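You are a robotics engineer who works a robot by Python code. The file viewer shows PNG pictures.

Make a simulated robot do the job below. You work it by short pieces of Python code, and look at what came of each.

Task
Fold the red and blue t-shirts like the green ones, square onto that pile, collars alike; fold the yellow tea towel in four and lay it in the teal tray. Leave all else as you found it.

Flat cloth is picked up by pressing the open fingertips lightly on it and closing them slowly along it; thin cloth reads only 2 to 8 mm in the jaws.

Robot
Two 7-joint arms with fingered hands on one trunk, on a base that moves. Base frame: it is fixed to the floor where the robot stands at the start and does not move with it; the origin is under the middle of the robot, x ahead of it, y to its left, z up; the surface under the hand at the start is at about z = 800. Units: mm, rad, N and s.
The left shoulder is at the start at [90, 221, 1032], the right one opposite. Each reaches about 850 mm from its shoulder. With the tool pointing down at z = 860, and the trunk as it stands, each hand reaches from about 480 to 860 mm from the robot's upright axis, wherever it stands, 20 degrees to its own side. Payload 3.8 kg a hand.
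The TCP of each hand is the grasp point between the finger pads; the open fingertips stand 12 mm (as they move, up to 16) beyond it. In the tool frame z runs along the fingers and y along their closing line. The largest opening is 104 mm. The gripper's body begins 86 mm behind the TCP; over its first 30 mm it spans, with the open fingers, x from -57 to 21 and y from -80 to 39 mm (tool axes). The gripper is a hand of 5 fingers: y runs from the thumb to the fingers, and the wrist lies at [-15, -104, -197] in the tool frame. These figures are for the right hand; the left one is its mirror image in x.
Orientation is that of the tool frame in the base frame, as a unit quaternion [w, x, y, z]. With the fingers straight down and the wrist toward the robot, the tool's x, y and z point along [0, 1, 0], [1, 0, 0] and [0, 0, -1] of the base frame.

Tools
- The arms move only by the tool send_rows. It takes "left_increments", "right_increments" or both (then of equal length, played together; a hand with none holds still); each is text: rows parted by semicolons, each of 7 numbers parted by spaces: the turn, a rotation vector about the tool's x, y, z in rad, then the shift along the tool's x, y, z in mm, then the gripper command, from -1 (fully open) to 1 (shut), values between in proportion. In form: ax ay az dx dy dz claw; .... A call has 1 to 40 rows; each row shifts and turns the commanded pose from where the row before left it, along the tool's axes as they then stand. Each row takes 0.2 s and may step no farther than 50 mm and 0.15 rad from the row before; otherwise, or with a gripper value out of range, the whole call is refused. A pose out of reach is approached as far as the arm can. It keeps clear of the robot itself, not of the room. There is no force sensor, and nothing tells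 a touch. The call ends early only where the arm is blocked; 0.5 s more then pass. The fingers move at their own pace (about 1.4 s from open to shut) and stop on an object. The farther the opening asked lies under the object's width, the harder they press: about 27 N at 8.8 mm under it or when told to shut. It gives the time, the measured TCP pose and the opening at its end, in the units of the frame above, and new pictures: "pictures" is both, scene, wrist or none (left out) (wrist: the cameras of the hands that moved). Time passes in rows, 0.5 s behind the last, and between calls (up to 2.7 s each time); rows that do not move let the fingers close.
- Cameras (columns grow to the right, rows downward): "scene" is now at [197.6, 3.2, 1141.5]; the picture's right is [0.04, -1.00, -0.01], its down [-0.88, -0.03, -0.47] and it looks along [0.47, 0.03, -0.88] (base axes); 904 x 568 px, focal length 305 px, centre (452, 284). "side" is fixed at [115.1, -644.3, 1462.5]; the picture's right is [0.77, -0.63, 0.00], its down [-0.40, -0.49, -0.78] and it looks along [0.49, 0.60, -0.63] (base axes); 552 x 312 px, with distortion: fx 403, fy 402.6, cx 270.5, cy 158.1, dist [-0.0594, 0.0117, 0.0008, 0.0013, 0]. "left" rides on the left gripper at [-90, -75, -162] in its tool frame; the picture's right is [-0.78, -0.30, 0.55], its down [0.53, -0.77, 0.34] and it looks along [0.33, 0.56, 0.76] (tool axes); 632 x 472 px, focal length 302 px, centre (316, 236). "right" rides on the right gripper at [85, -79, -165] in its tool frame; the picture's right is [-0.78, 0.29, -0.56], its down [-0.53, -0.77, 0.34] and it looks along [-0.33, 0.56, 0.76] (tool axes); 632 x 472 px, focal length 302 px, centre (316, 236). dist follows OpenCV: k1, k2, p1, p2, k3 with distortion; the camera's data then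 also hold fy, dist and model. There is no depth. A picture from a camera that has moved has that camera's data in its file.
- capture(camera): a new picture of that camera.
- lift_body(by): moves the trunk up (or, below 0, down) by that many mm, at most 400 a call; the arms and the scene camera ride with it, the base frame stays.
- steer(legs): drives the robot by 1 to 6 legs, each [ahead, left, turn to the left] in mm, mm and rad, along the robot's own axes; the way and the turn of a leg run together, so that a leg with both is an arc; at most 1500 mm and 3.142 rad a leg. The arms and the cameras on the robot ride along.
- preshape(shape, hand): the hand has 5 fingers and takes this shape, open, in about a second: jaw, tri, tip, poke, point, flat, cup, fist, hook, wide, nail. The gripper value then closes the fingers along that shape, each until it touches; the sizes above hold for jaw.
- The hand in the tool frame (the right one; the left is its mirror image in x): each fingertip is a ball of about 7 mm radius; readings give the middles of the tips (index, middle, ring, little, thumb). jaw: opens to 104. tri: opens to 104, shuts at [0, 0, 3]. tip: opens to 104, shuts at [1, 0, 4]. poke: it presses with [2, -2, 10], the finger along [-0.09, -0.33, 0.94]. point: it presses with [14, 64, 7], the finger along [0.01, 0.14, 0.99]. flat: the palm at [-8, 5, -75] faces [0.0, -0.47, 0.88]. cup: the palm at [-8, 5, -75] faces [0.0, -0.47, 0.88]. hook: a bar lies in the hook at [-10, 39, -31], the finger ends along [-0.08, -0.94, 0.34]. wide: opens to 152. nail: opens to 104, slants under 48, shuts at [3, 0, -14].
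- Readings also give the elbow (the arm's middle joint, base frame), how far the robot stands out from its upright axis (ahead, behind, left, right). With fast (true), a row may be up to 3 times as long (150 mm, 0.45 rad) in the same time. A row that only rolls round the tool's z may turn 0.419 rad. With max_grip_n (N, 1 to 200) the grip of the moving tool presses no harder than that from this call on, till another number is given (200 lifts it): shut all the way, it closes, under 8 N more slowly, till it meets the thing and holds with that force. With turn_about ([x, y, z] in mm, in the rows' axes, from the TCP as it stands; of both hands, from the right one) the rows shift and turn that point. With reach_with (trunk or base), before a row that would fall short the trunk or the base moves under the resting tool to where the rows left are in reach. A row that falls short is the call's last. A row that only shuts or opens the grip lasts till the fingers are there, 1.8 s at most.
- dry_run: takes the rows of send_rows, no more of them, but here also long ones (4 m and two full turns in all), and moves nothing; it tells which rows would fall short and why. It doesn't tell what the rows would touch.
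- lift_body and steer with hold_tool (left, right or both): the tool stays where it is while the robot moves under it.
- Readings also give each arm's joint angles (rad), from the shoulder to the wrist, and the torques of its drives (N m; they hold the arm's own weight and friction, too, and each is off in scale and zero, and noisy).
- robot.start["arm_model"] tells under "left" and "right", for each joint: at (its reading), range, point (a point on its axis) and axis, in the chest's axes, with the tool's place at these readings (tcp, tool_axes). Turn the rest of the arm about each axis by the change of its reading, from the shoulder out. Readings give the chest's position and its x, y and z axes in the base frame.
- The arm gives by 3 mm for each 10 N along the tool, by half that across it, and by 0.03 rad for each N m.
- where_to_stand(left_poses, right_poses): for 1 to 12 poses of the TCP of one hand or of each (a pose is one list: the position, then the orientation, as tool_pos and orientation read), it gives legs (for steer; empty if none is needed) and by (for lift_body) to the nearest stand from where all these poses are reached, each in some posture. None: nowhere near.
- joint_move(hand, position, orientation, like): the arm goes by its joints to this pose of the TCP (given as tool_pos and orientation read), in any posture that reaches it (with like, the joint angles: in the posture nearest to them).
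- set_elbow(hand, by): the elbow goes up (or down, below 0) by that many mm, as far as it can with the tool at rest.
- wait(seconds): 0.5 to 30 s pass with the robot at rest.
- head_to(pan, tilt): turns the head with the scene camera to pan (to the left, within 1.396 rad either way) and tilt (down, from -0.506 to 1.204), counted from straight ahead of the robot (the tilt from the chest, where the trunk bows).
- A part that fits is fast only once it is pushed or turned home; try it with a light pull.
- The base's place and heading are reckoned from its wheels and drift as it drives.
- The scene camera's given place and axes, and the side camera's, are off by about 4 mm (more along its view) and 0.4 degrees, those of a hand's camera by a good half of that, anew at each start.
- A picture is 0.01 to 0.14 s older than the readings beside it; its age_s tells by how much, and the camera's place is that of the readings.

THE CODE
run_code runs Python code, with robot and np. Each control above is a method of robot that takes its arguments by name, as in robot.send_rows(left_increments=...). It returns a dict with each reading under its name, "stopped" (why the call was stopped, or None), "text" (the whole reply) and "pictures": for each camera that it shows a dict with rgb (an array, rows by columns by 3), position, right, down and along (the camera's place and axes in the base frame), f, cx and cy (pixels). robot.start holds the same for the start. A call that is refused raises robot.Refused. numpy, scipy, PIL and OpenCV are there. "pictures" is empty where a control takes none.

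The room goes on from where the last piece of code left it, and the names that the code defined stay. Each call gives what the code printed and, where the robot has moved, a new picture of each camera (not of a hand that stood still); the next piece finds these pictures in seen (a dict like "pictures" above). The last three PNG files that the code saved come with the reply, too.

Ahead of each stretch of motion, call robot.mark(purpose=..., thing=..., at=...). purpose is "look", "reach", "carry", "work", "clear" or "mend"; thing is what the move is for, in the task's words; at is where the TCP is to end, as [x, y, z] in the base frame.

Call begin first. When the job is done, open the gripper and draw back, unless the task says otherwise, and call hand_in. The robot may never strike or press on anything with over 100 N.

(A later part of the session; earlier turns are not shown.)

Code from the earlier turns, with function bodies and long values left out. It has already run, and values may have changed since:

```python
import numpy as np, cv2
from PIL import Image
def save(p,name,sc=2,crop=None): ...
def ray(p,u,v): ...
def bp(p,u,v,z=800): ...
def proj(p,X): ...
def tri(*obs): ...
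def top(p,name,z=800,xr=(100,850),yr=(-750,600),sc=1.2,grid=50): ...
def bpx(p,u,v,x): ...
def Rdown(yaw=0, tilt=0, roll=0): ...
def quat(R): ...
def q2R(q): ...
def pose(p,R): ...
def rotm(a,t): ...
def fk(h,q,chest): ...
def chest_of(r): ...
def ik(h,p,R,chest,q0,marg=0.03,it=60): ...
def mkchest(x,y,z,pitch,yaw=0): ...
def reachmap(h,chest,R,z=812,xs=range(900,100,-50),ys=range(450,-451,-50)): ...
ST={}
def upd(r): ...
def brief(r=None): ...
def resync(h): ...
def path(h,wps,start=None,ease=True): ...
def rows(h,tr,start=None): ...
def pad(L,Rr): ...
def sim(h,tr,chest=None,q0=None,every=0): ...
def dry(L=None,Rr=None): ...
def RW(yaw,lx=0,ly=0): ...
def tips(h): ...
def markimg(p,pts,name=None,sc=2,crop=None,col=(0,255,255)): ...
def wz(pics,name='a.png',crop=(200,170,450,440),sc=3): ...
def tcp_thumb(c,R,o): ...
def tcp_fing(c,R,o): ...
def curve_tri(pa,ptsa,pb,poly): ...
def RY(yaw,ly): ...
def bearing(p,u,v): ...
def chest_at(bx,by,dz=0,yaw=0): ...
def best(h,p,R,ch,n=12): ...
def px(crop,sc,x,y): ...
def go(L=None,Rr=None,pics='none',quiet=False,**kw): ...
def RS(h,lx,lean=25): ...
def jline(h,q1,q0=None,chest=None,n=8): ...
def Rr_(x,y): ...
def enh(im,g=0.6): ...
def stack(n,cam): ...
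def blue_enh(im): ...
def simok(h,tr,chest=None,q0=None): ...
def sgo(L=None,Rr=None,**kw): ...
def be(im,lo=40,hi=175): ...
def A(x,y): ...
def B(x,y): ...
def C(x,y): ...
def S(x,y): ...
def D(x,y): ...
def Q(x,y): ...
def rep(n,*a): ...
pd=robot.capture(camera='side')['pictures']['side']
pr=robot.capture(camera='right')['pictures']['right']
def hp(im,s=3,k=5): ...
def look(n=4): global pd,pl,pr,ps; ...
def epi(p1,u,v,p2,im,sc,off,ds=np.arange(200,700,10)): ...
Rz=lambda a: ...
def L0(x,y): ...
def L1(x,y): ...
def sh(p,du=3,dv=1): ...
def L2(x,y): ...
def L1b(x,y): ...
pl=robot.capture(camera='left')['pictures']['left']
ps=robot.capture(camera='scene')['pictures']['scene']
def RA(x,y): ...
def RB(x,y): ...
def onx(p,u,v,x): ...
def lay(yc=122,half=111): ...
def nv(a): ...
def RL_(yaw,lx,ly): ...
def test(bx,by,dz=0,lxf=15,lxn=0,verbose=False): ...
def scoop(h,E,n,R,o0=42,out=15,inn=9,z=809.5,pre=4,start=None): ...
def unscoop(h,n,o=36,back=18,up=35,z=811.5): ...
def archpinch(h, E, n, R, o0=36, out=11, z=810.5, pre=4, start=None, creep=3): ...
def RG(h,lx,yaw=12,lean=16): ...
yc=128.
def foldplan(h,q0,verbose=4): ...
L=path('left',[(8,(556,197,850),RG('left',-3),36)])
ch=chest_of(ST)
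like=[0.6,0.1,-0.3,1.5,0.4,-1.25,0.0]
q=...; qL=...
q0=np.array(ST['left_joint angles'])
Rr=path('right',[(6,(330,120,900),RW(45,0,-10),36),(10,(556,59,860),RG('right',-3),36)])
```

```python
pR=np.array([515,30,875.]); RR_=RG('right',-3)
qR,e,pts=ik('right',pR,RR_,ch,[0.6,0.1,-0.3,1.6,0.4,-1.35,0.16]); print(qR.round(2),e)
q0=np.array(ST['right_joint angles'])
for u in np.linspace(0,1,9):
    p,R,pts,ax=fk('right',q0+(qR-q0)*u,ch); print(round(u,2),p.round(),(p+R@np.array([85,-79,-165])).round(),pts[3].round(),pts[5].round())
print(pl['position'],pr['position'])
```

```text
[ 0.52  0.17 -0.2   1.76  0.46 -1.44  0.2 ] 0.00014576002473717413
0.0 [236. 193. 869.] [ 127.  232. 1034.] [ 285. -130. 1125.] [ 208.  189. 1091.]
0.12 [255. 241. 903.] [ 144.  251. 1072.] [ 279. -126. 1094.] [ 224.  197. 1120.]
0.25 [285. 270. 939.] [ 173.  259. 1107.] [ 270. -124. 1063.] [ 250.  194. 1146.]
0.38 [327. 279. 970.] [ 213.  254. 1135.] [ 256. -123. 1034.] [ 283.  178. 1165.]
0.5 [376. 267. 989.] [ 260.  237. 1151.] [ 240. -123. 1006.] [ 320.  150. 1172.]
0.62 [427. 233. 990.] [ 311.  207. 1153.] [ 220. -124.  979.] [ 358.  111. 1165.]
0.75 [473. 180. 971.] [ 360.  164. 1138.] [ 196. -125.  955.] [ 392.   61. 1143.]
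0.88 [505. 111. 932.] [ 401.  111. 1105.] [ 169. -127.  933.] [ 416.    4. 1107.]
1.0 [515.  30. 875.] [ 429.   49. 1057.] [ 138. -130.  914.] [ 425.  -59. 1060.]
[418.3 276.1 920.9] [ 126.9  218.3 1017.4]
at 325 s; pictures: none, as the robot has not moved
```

```python
Rr=path('right',[(4,(275,150,895),RW(52,0,-14),36),(7,(385,25,895),RW(16,-3,12),36)])
q0=sim('right',Rr,every=3)
for u in np.linspace(0,1,9):
    p,R,pts,ax=fk('right',q0+(qR-q0)*u,ch); print(round(u,2),p.round(),(p+R@np.array([85,-79,-165])).round(),pts[3].round(),pts[5].round())
print(rows('right',Rr)[1])
```

```text
0 [244. 185. 877.] [ 1.56  0.32 -1.71  2.18  1.04 -1.42  0.77] elb [ 282. -150. 1128.] wr [ 210.  170. 1098.]
3 [275. 150. 895.] [ 1.56  0.57 -1.67  2.32  0.93 -1.33  0.88] elb [ 258. -218. 1131.] wr [ 223.  109. 1109.]
6 [316. 104. 895.] [ 1.49  0.85 -1.63  2.36  0.86 -1.19  1.  ] elb [ 210. -285. 1125.] wr [ 252.   41. 1100.]
9 [366.  47. 895.] [ 1.43  1.1  -1.58  2.32  0.85 -0.99  1.1 ] elb [ 154. -332. 1127.] wr [ 286.  -33. 1088.]
right sim bad [] min elbow z 1125 q end [ 1.41  1.16 -1.57  2.28  0.86 -0.92  1.13]
0.0 [385.  25. 895.] [ 295.   49. 1074.] [ 138. -342. 1129.] [ 298.  -58. 1084.]
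0.12 [414.  52. 913.] [ 304.   75. 1081.] [ 162. -322. 1108.] [ 316.  -32. 1096.]
0.25 [441.  78. 934.] [ 316.   97. 1091.] [ 180. -300. 1081.] [ 332.   -9. 1109.]
0.38 [465.  96. 954.] [ 330.  112. 1104.] [ 191. -275. 1052.] [ 347.    6. 1122.]
0.5 [487. 103. 968.] [ 349.  118. 1114.] [ 195. -248. 1021.] [ 364.   12. 1132.]
0.62 [507.  98. 971.] [ 370.  114. 1119.] [ 190. -220.  991.] [ 382.    7. 1134.]
0.75 [521.  81. 958.] [ 394.   99. 1114.] [ 179. -190.  962.] [ 400.   -8. 1124.]
0.88 [526.  57. 926.] [ 415.   77. 1094.] [ 162. -160.  936.] [ 416.  -31. 1100.]
1.0 [515.  30. 875.] [ 429.   49. 1057.] [ 138. -130.  914.] [ 425.  -59. 1060.]
[np.float64(28.77036343794944), np.float64(0.11022330592284599)]
at 325 s; pictures: none, as the robot has not moved
```

```python
robot.mark(purpose='reach',thing='blue t-shirt hem',at=[550,35,866])
r=sgo(None,Rr)
robot.mark(purpose='reach',thing='blue t-shirt hem',at=[556,225,864])
p=np.array([556,225,864.]); q,e,_=ik('left',p,RG('left',-3),chest_of(ST),qL)
r=upd(robot.joint_move(hand='left',position=[float(a) for a in p],orientation=[float(a) for a in quat(RG('left',-3))],like=[float(a) for a in q])); print(r['stopped'],ST['left_tool_pos'],ST['left_joint angles'],ST['left_elbow']); resync('left')
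p=np.array([550,35,866.]); q,e,_=ik('right',p,RG('right',-3),chest_of(ST),qR)
robot.mark(purpose='reach',thing='blue t-shirt hem',at=[550,35,866])
r=upd(robot.joint_move(hand='right',position=[float(a) for a in p],orientation=[float(a) for a in quat(RG('right',-3))],like=[float(a) for a in q])); print(r['stopped'],ST['right_tool_pos'],ST['right_joint angles'],ST['right_elbow']); resync('right')
look()
top(ps,'a.png',z=806,xr=(100,650),yr=(-120,330),sc=2,grid=50)
a=top(sh(pl,3,1),None,z=806,xr=(470,620),yr=(0,260),sc=3.5,grid=25); b=top(sh(pr,7,0),None,z=806,xr=(470,620),yr=(0,260),sc=3.5,grid=25)
Image.fromarray(np.vstack([a,b])).save('b.png')
```

```text
NOTE ["right joints allow a turn about the tool's z of: [2.094, -3.665]"]
right at [385.2, 23.7, 894.8] err [ 0.2 -1.3 -0.2] rot [-0.003 -0.001 -0.004] open 36.3 tau [8.91, 1.3, 6.52, 1.39, -0.52, 0.28, 0.19]
None [555.9, 224.9, 863.9] [0.634, 0.091, -0.206, 1.543, 0.421, -1.358, 0.145] [165.1, 377.0, 929.1]
None [550.3, 34.9, 865.3] [0.613, 0.145, -0.216, 1.587, 0.459, -1.36, 0.168] [162.1, -121.9, 926.9]
at 335 s; pictures: scene, right, left, side, a.png, b.png
```

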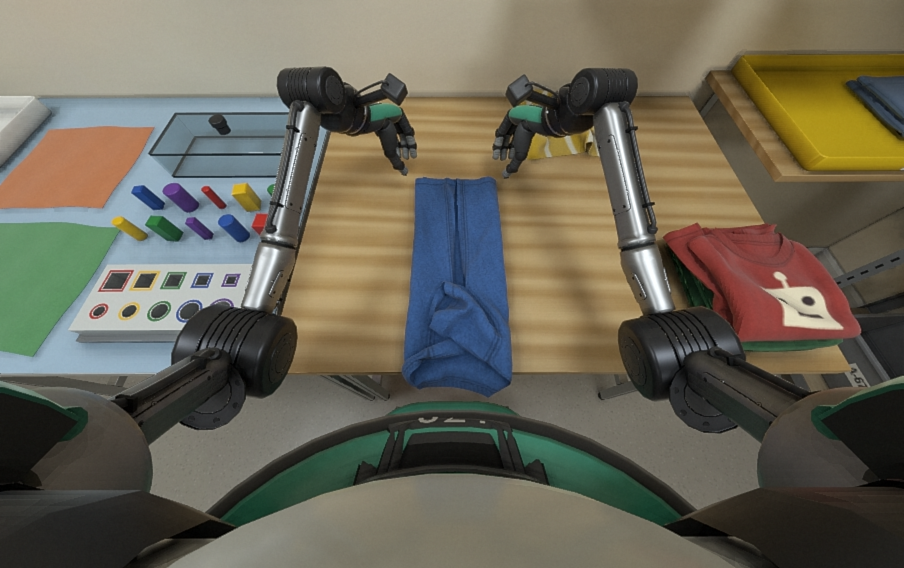

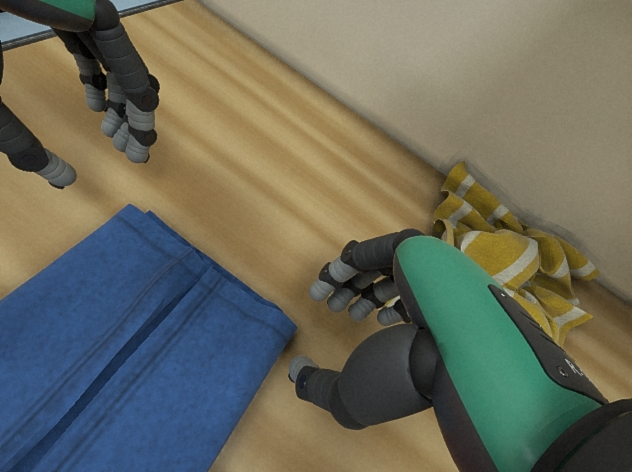

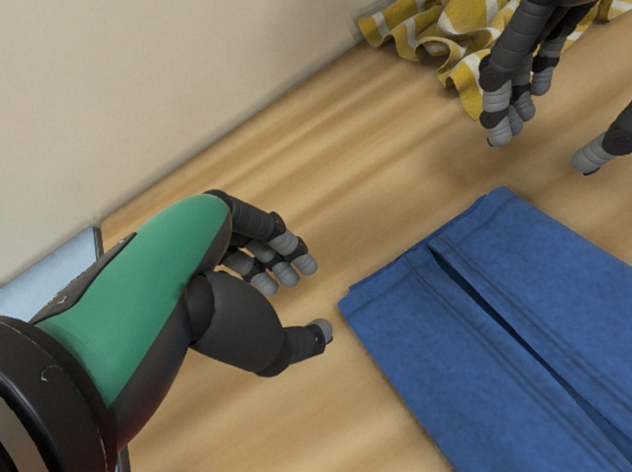

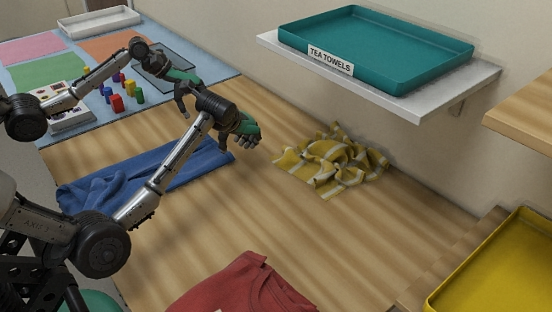

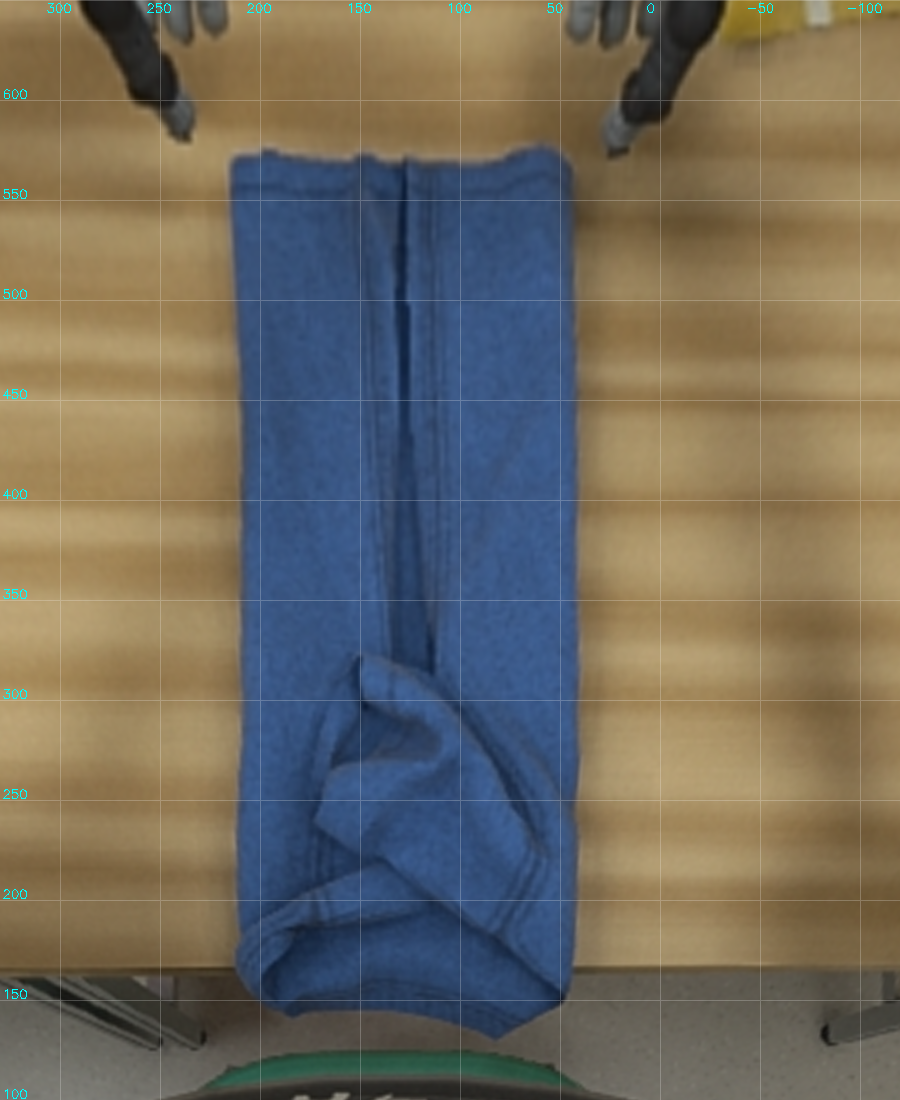

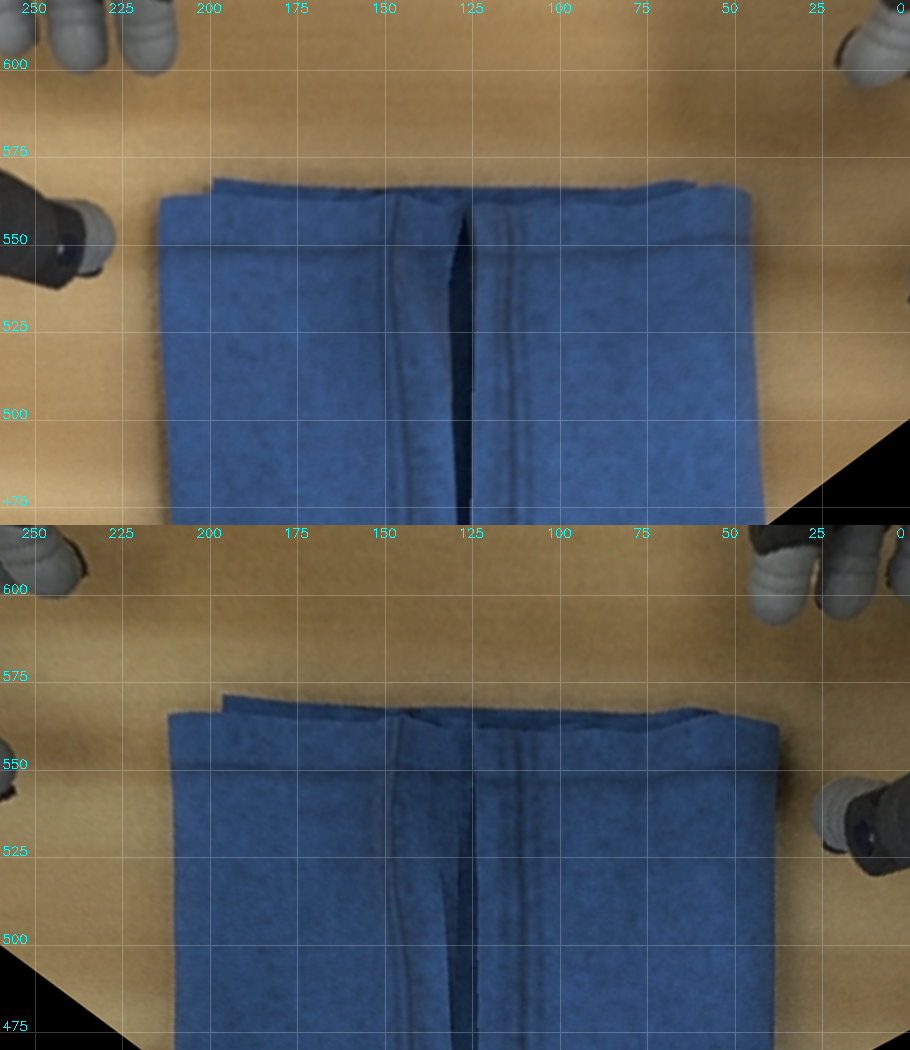

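```python
RL=RG('left',-4,8,15); RR_=RG('right',-4,8,15)
L=archpinch('left',(567,193),nv(-8),RL,o0=42,out=11,z=810.3,pre=5)
Rr=archpinch('right',(566,62),nv(8),RR_,o0=42,out=11,z=810.3,pre=5)
for t in (L[4],L[-1],Rr[4],Rr[-1]): 
    o=t[2]; print(t[0].round(1),(t[0]+t[1]@np.array([0,-(o/2+7.5),2.7])).round(1),(t[0]+t[1]@np.array([0,(o/2+7),4])).round(1))
```

```text
[550.4 196.3 815.1] [522.  199.4 813.4] [577.9 191.5 810.3]
[532.6 198.7 815.8] [525.  199.  813.4] [539.3 196.7 811.7]
[549.4  58.7 815.1] [521.   55.6 813.4] [576.9  63.5 810.3]
[531.6  56.3 815.8] [524.   56.  813.4] [538.3  58.3 811.7]
at 335 s; pictures: none, as the robot has not moved
```

```python
def archp2(h,E,n,R,o0=42,out=11,z=810.3,pre=5,oend=11,start=None,zend=811.0):
    E=np.array(E,float); p=tcp_fing(np.r_[E+out*n,z],R,o0); c=p+R@np.array([0,-(o0/2+7.5),2.7])
    tr=path(h,[(pre,p,R,o0)],start=start)
    for k,f in enumerate([.88,.76,.64,.52,.4,.28,.14,0]):
        oe=max(o0*f,oend); P=tcp_thumb(c+np.r_[2*(k+1)/8*n,0],R,oe)
        zf=(P+R@np.array([0,oe/2+7,4]))[2]; P[2]+=z+(zend-z)*(k+1)/8-zf
        tr.append([P,R,o0*f])
    return tr+[tr[-1]]*2
RL=RG('left',-8,8,15); RR_=RG('right',-8,8,15)
L=archp2('left',(567,193),nv(-8),RL); Rr=archp2('right',(566,62),nv(8),RR_)
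for t in (L[4],L[8],L[-1]): 
    o=max(t[2],11); print(t[0].round(1),(t[0]+t[1]@np.array([0,-(o/2+7.5),2.7])).round(1),(t[0]+t[1]@np.array([0,(o/2+7),4])).round(1))
robot.mark(purpose='reach',thing='blue t-shirt hem',at=[float(a) for a in Rr[-1][0]])
r=sgo(L,Rr,max_grip_n=15)
look(); print(tips('left').round(1),tips('right').round(1),ST['left_joint angles'],ST['right_joint angles'])
save(enh(pl['rgb'],0.7),'a.png',3,crop=(200,180,480,420)); save(enh(pr['rgb'],0.7),'b.png',3,crop=(150,180,430,420))
```

```text
[550.8 196.3 817. ] [522.4 199.4 817.3] [577.9 191.5 810.3]
[541.9 197.5 816.3] [523.4 199.3 815.6] [559.  194.  810.6]
[537.5 198.1 816.1] [524.4 199.1 814.8] [549.3 195.4 811. ]
NOTE ["left joints allow a turn about the tool's z of: [1.571, -1.745]", "right joints allow a turn about the tool's z of: [1.745, -1.571]"]
left at [539.0, 197.9, 818.6] err [ 1.5 -0.2  2.5] rot [ 0.003 -0.004 -0.   ] open 7.8 tau [11.15, 1.06, 2.78, 2.71, -0.01, 0.18, 0.0]
right at [537.3, 57.3, 819.0] err [0.8 0.4 2.9] rot [-0.005 -0.006 -0.   ] open 8.5 tau [9.94, 0.74, 2.44, 3.56, 0.21, -0.26, 0.14]
[[547.4 190.6 816.7]
 [547.8 206.9 812.3]
 [547.7 223.6 811. ]
 [552.7 241.4 818.1]
 [538.1 196.8 819.6]] [[547.   64.8 815.3]
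 [546.5  48.2 812.6]
 [544.7  31.4 812.8]
 [551.8  14.7 818.4]
 [535.4  59.  820.5]] [0.677, 0.23, -0.487, 1.482, 0.49, -1.278, 0.438] [0.648, 0.243, -0.435, 1.511, 0.49, -1.297, 0.403]
at 339 s; pictures: scene, right, left, side, a.png, b.png
```

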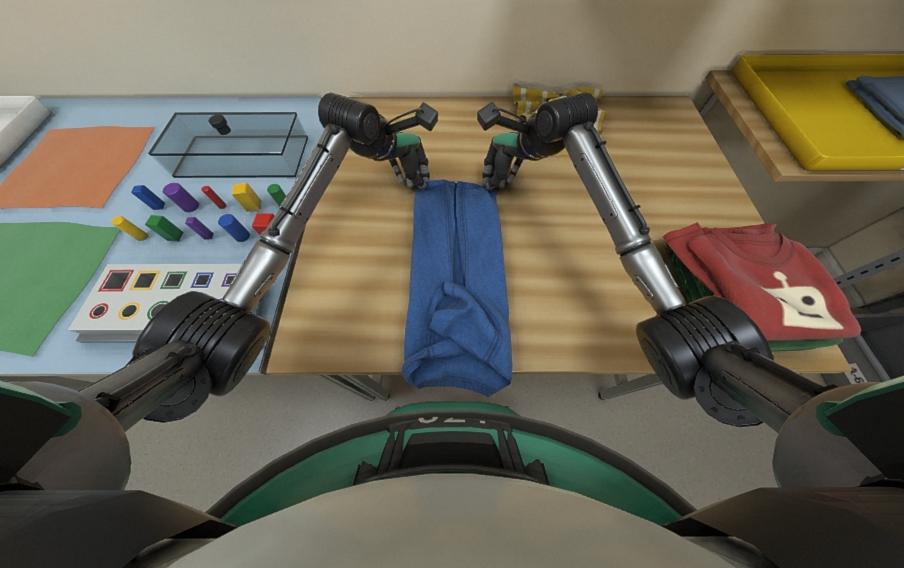

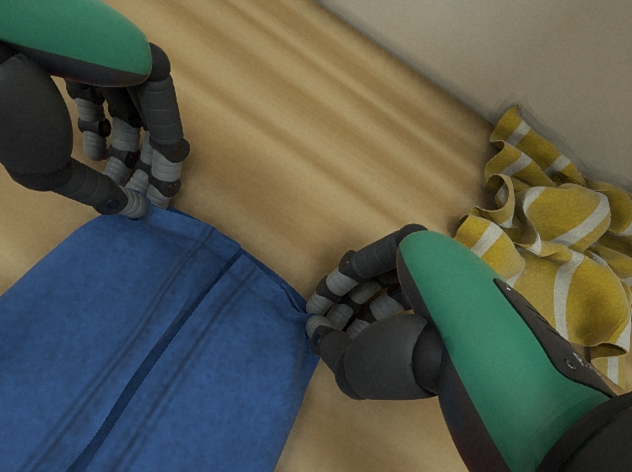

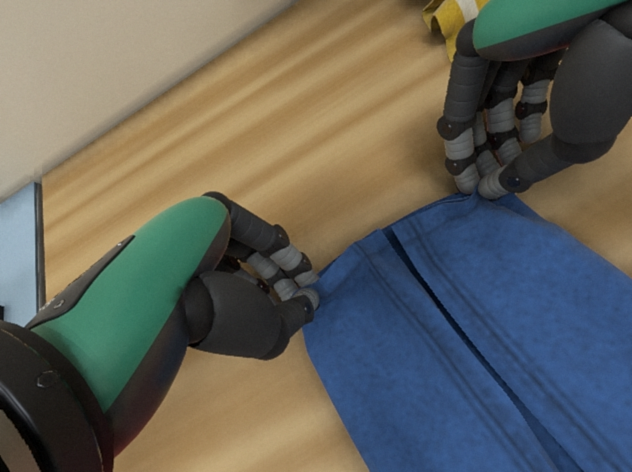

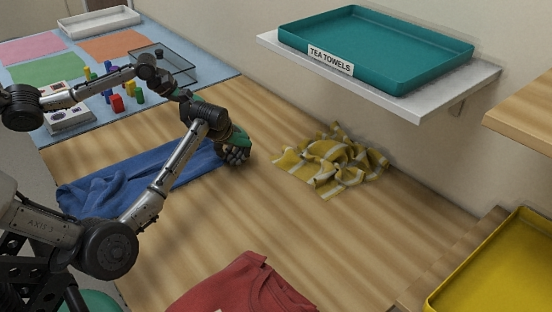

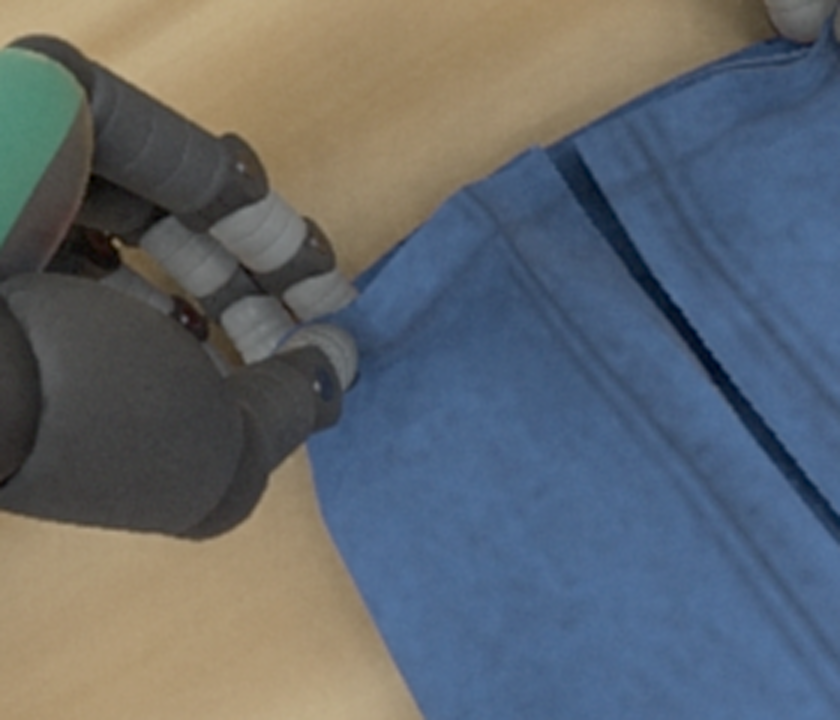

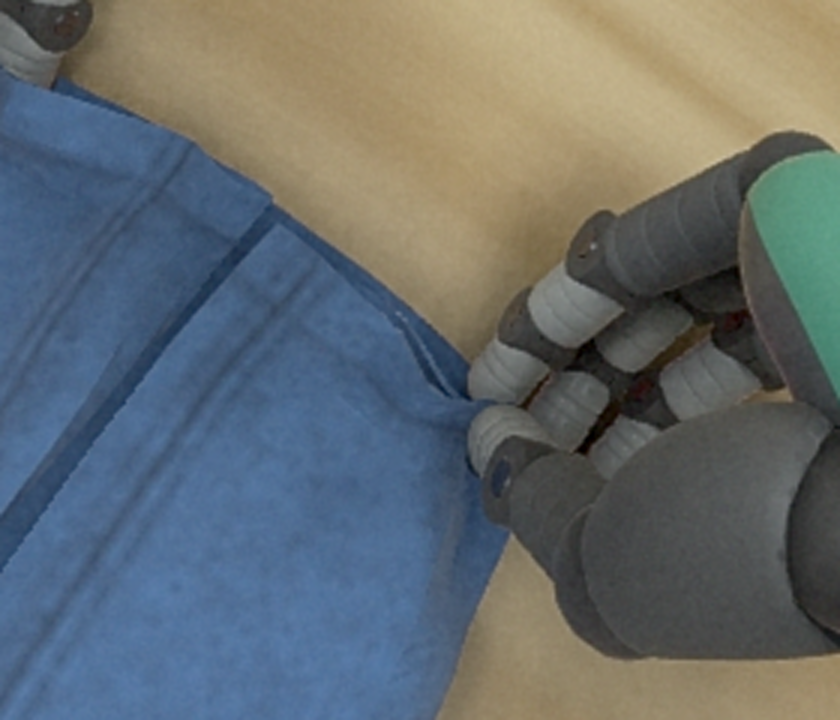

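```python
def both(wps,yl,yr,Rf):
    L=path('left',[(n,(x,yl,z),Rf('left',*a),o) for n,x,z,a,o in wps]); Rr=path('right',[(n,(x,yr,z),Rf('right',*a),o) for n,x,z,a,o in wps]); return L,Rr
L,Rr=both([(3,533,834,(-5,8,15),0),(5,485,880,(4,8,16),0)],198,57,RG)
robot.mark(purpose='work',thing='blue t-shirt hem',at=[485,57,880])
r=sgo(L,Rr)
look()
save(enh(pl['rgb'],0.7),'a.png',2.5,crop=(200,120,600,440)); save(enh(pr['rgb'],0.7),'b.png',2.5,crop=(40,120,440,440)); save(enh(pd['rgb'],0.7),'c.png',6,crop=(130,90,280,210))
```

```text
NOTE ["left joints allow a turn about the tool's z of: [3.491, -1.396]", "right joints allow a turn about the tool's z of: [1.396, -3.491]"]
left at [484.8, 198.1, 879.6] err [-0.2  0.1 -0.4] rot [-0.001 -0.003  0.002] open 3.7 tau [11.82, 1.42, 3.78, 4.53, -0.05, 0.89, 0.0]
right at [484.2, 56.8, 880.6] err [-0.8 -0.2  0.6] rot [-0.001  0.001 -0.002] open 6.7 tau [10.48, 0.22, 3.5, 4.47, -0.01, 0.54, 0.12]
at 341 s; pictures: scene, right, left, side, a.png, b.png, c.png
```

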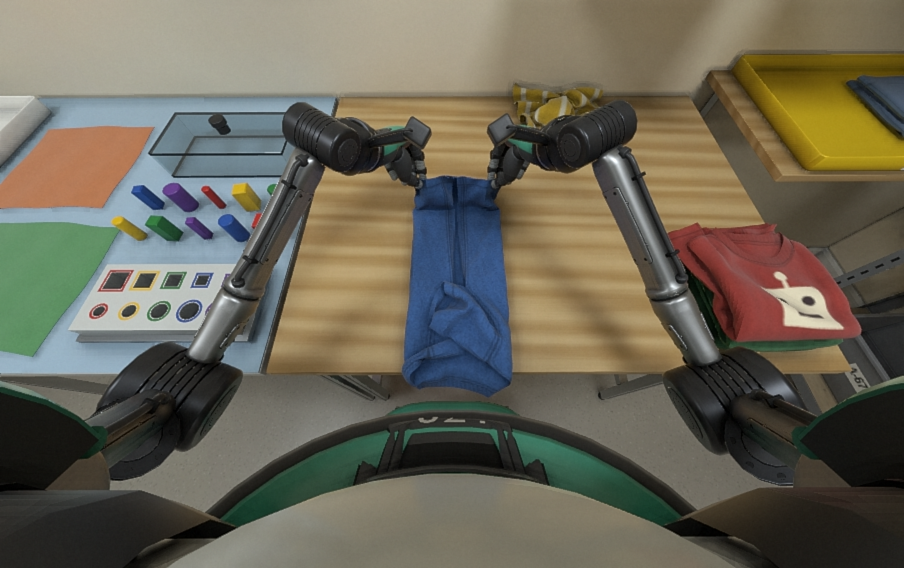

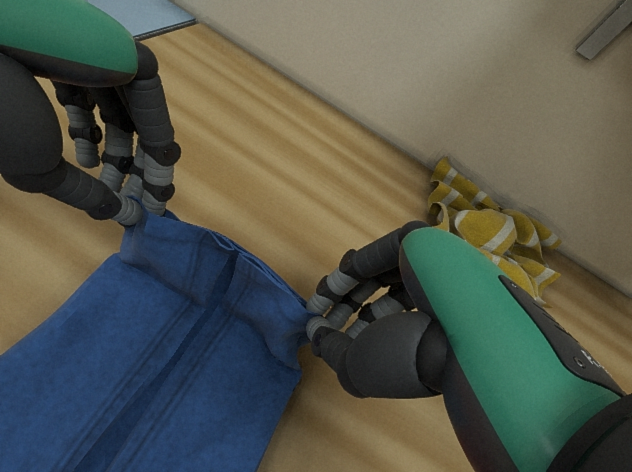

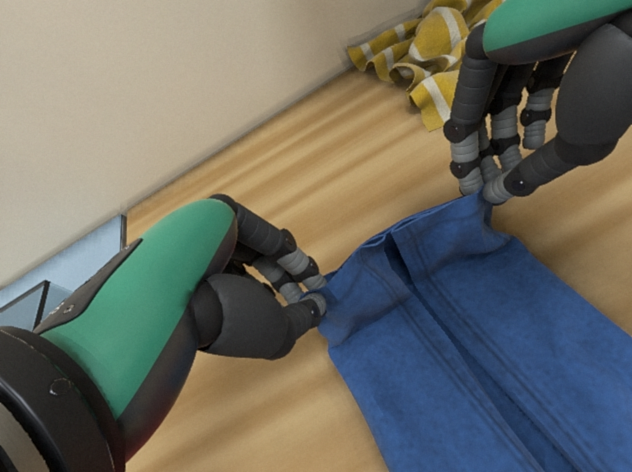

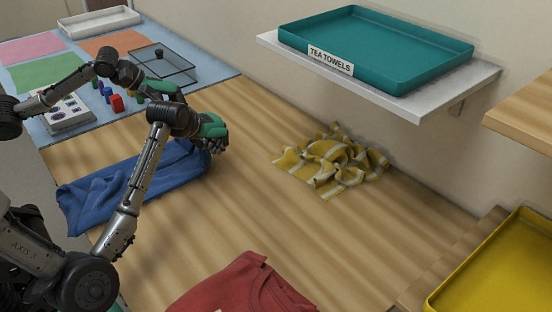

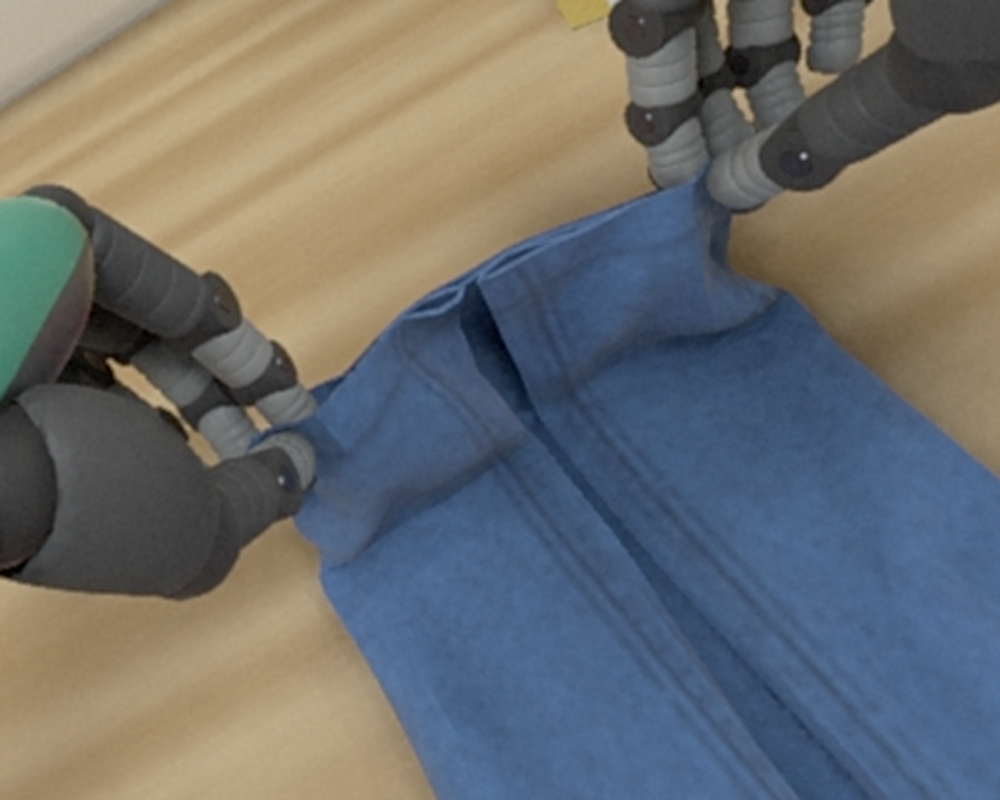

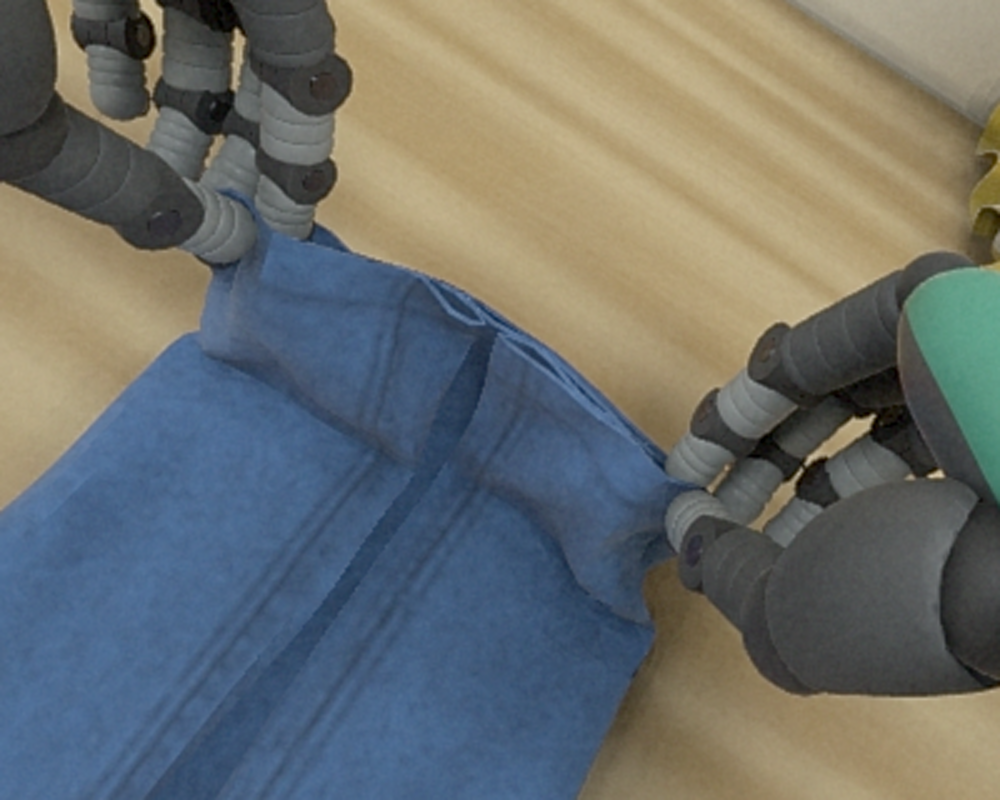

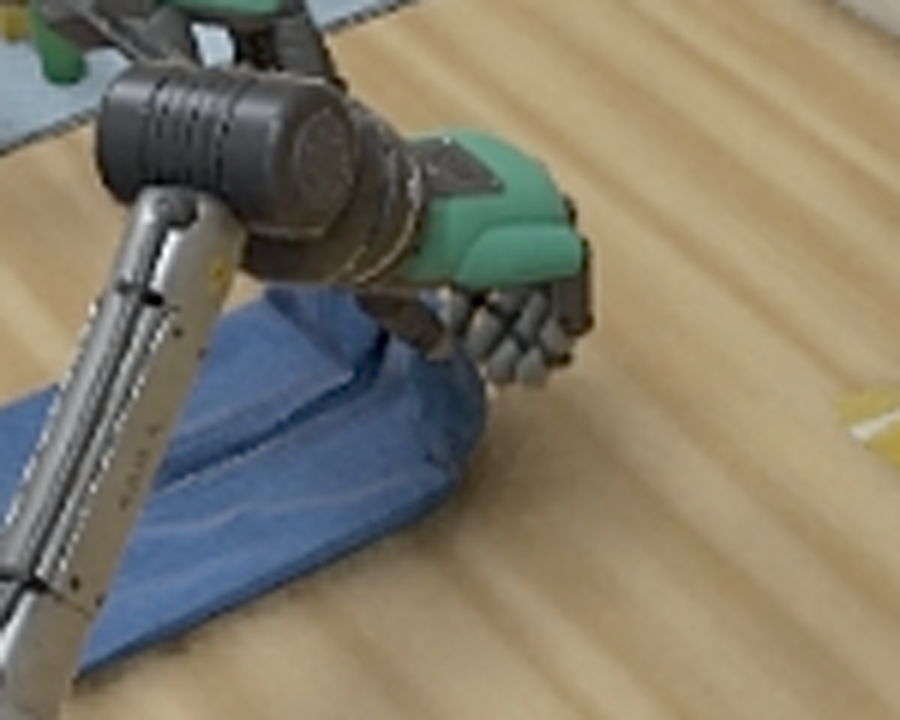

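```python
L,Rr=both([(6,425,940,(19,8,17),0)],200,55,RG)
robot.mark(purpose='work',thing='blue t-shirt hem',at=[425,55,940])
r=sgo(L,Rr)
r=upd(robot.steer(legs=[[-290,-4,-0.007]],hold_tool='both')); print(r['stopped'],ST['robot x, y, heading'],ST['left_tool_pos'],ST['right_tool_pos'],ST['left_opening'],ST['right_opening'],ST['left_joint angles'],ST['right_joint angles'])
resync('left');resync('right')
look()
save(ps,'a.png',3,crop=(320,60,600,330)); save(enh(pd['rgb'],0.7),'c.png',4,crop=(30,70,280,260))
```

```text
NOTE ["left joints allow a turn about the tool's z of: [4.189, -1.222]", "right joints allow a turn about the tool's z of: [1.396, -4.014]"]
left at [425.3, 199.7, 939.8] err [ 0.3 -0.3 -0.2] rot [ 0.009 -0.004  0.003] open 3.3 tau [7.7, 2.45, 4.23, 4.54, -0.19, 1.06, 0.01]
right at [424.2, 55.3, 941.1] err [-0.8  0.3  1.1] rot [-0.002  0.001 -0.001] open 6.7 tau [7.16, 1.81, 3.19, 4.32, -0.2, 0.67, 0.17]
None [-339.7, 129.8, -0.008] [424.8, 196.9, 938.7] [424.6, 52.2, 940.4] 3.3 6.7 [1.054, 0.126, -0.456, 0.993, 0.52, -0.787, 0.188] [1.054, 0.11, -0.424, 0.986, 0.513, -0.803, 0.159]
at 349 s; pictures: scene, right, left, side, a.png, c.png
```

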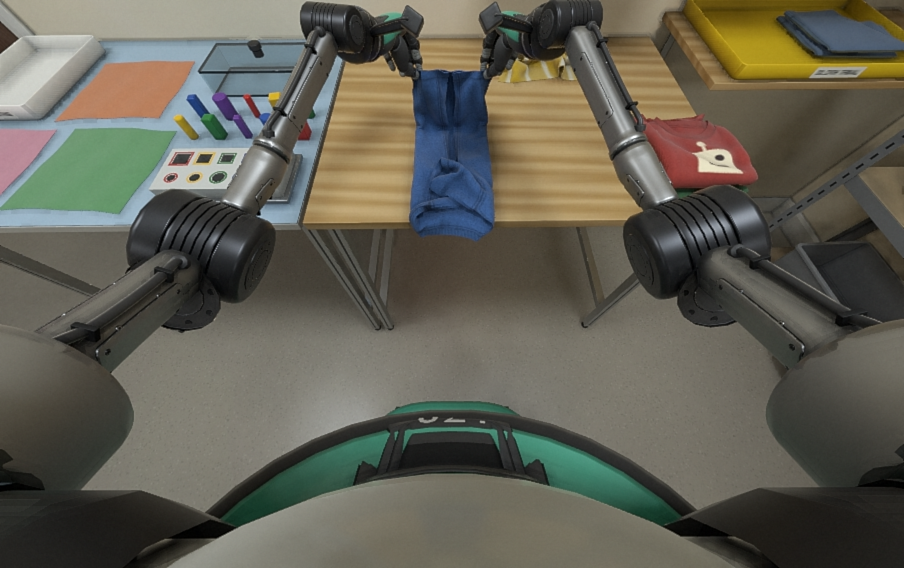

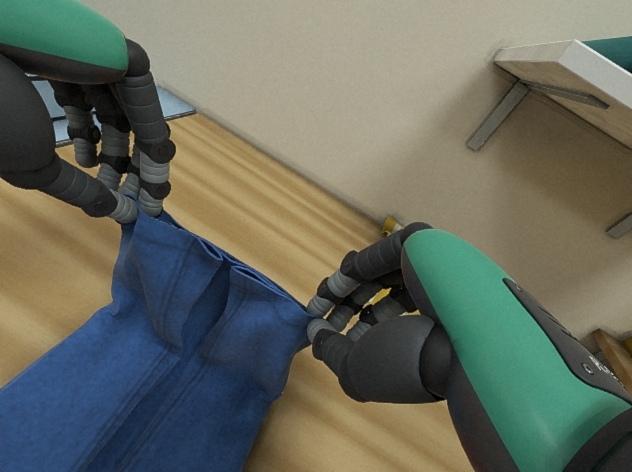

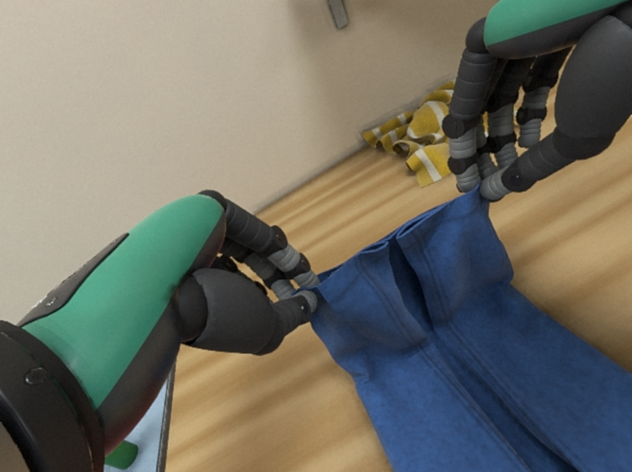

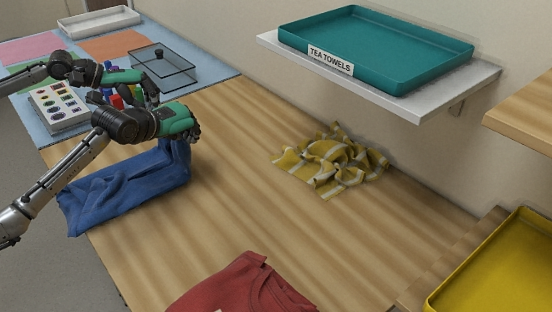

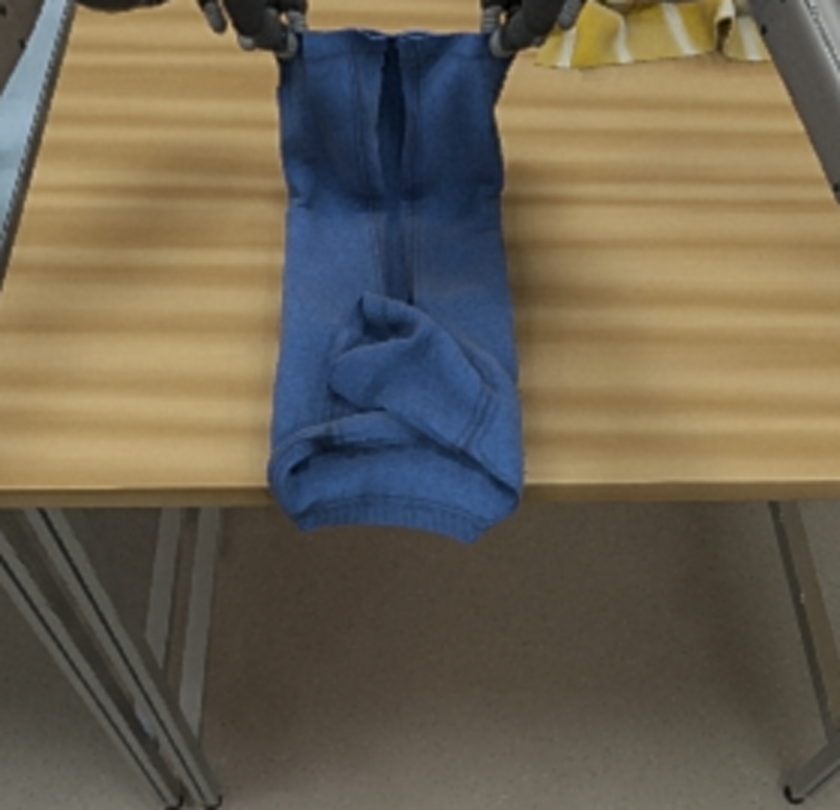

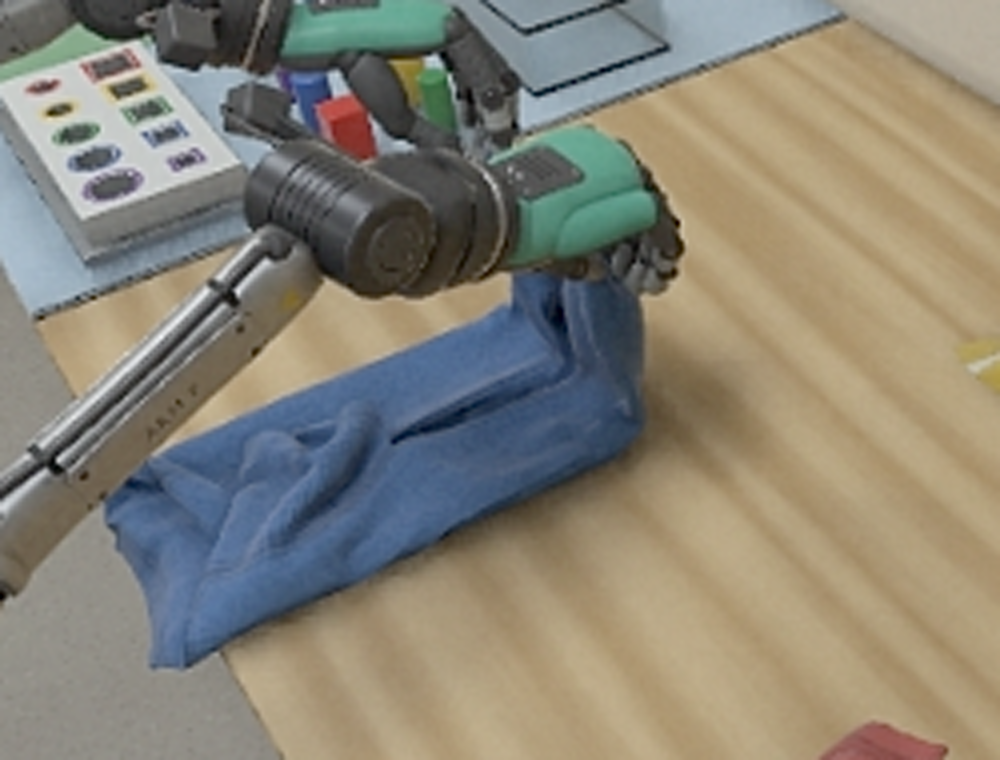

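```python
top(ps,'a.png',z=806,xr=(100,480),yr=(-20,280),sc=3,grid=25)
wp=[(4,368,992,(29,7,19),0),(4,300,975,(40,5,21),0),(4,230,918,(50,3,23),0),(4,180,866,(57,1,25),0),(3,162,842,(60,0,25),0)]
L,Rr=both(wp,198,54,RG)
sim('left',L,every=4); sim('right',Rr); dry(L,Rr)
```

```text
0 [412. 197. 959.] [ 1.    0.16 -0.45  1.15  0.49 -0.82  0.24] elb [ -51.  383. 1004.] wr [ 251.  285. 1089.]
4 [352. 198. 991.] [ 0.74  0.26 -0.41  1.6   0.36 -0.82  0.37] elb [-103.  412.  953.] wr [ 172.  289. 1087.]
8 [282. 198. 965.] [ 0.39  0.29 -0.36  1.9   0.17 -0.6   0.44] elb [-189.  424.  904.] wr [  88.  292. 1024.]
12 [215. 198. 904.] [ 0.03  0.26 -0.31  1.97  0.   -0.21  0.43] elb [-288.  414.  882.] wr [ 15. 295. 930.]
16 [173. 198. 857.] [-0.15  0.2  -0.28  1.9  -0.05  0.11  0.39] elb [-340.  401.  883.] wr [-28. 296. 859.]
left sim bad [] min elbow z 882 q end [-0.18  0.18 -0.27  1.86 -0.07  0.21  0.37]
right sim bad [] min elbow z 882 q end [-0.17  0.21 -0.29  1.86  0.01  0.21  0.31]
left 19 max step [24.596  0.047]
right 19 max step [24.378  0.047]
every row is in reach
left fingertips at the last pose, as now bent (base frame): [[166.0, 190.0, 849.0], [172.0, 207.0, 845.0], [173.0, 223.0, 840.0], [171.0, 242.0, 844.0], [161.0, 197.0, 840.0]]
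right fingertips at the last pose, as now bent (base frame): [[168.0, 61.0, 851.0], [172.0, 46.0, 846.0], [174.0, 30.0, 841.0], [172.0, 10.0, 845.0], [160.0, 55.0, 839.0]]
at 349 s; pictures: scene, side, a.png
```

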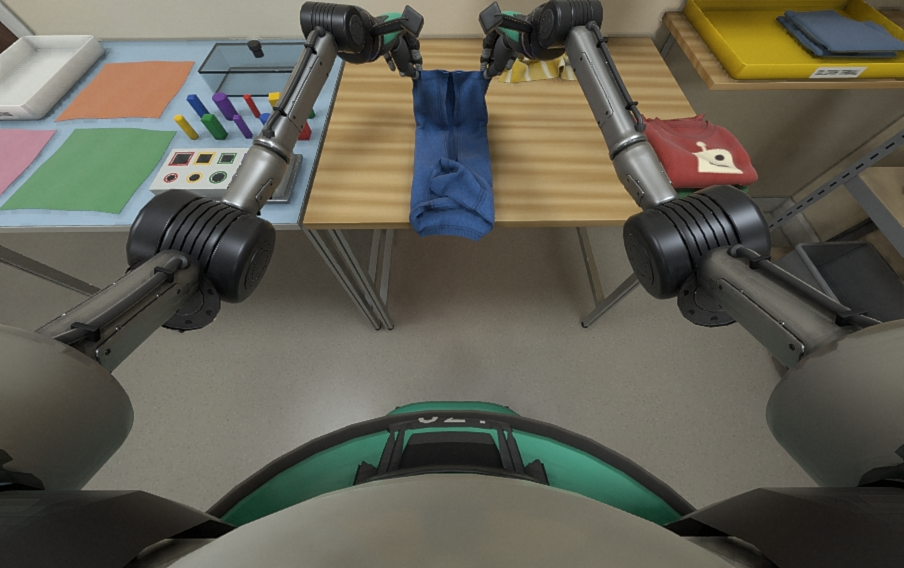

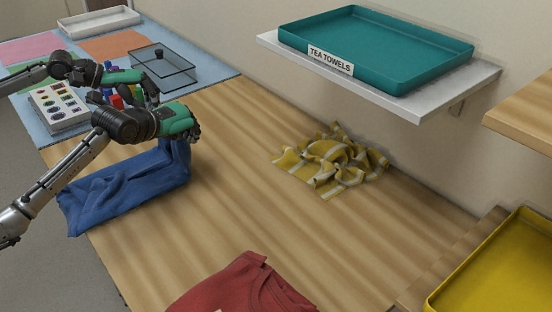

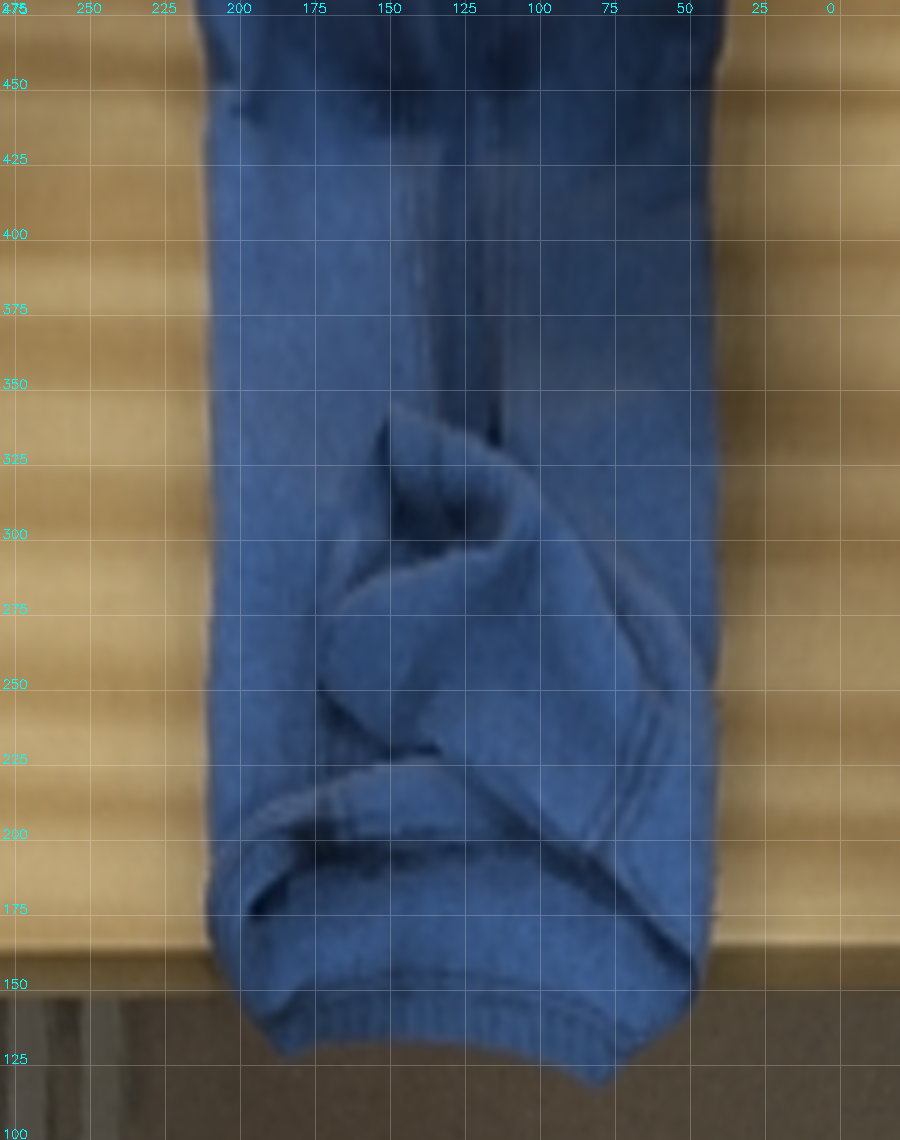

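```python
robot.mark(purpose='work',thing='blue t-shirt hem',at=[162,54,842])
r=sgo(L,Rr)
print(ST['left_joint angles'],ST['right_joint angles'])
look()
top(ps,'a.png',z=820,xr=(80,480),yr=(-40,300),sc=2.6,grid=25); save(enh(pd['rgb'],0.7),'c.png',5,crop=(10,110,210,260))
```

```text
NOTE ["left joints allow a turn about the tool's z of: [4.887, -0.175]", "right joints allow a turn about the tool's z of: [0.349, -4.887]"]
left at [162.2, 199.0, 842.8] err [0.2 1.  0.8] rot [-0.005  0.002 -0.003] open 0.0 tau [4.84, 1.41, 0.47, 6.48, 0.16, 1.26, 0.07]
right at [162.1, 54.4, 842.2] err [0.1 0.4 0.2] rot [ 0.002 -0.     0.005] open 0.0 tau [4.54, 0.54, 1.13, 5.81, 0.07, 0.76, 0.2]
[-0.182, 0.182, -0.272, 1.861, -0.084, 0.213, 0.393] [-0.171, 0.208, -0.286, 1.854, -0.012, 0.218, 0.342]
at 353 s; pictures: scene, right, left, side, a.png, c.png
```

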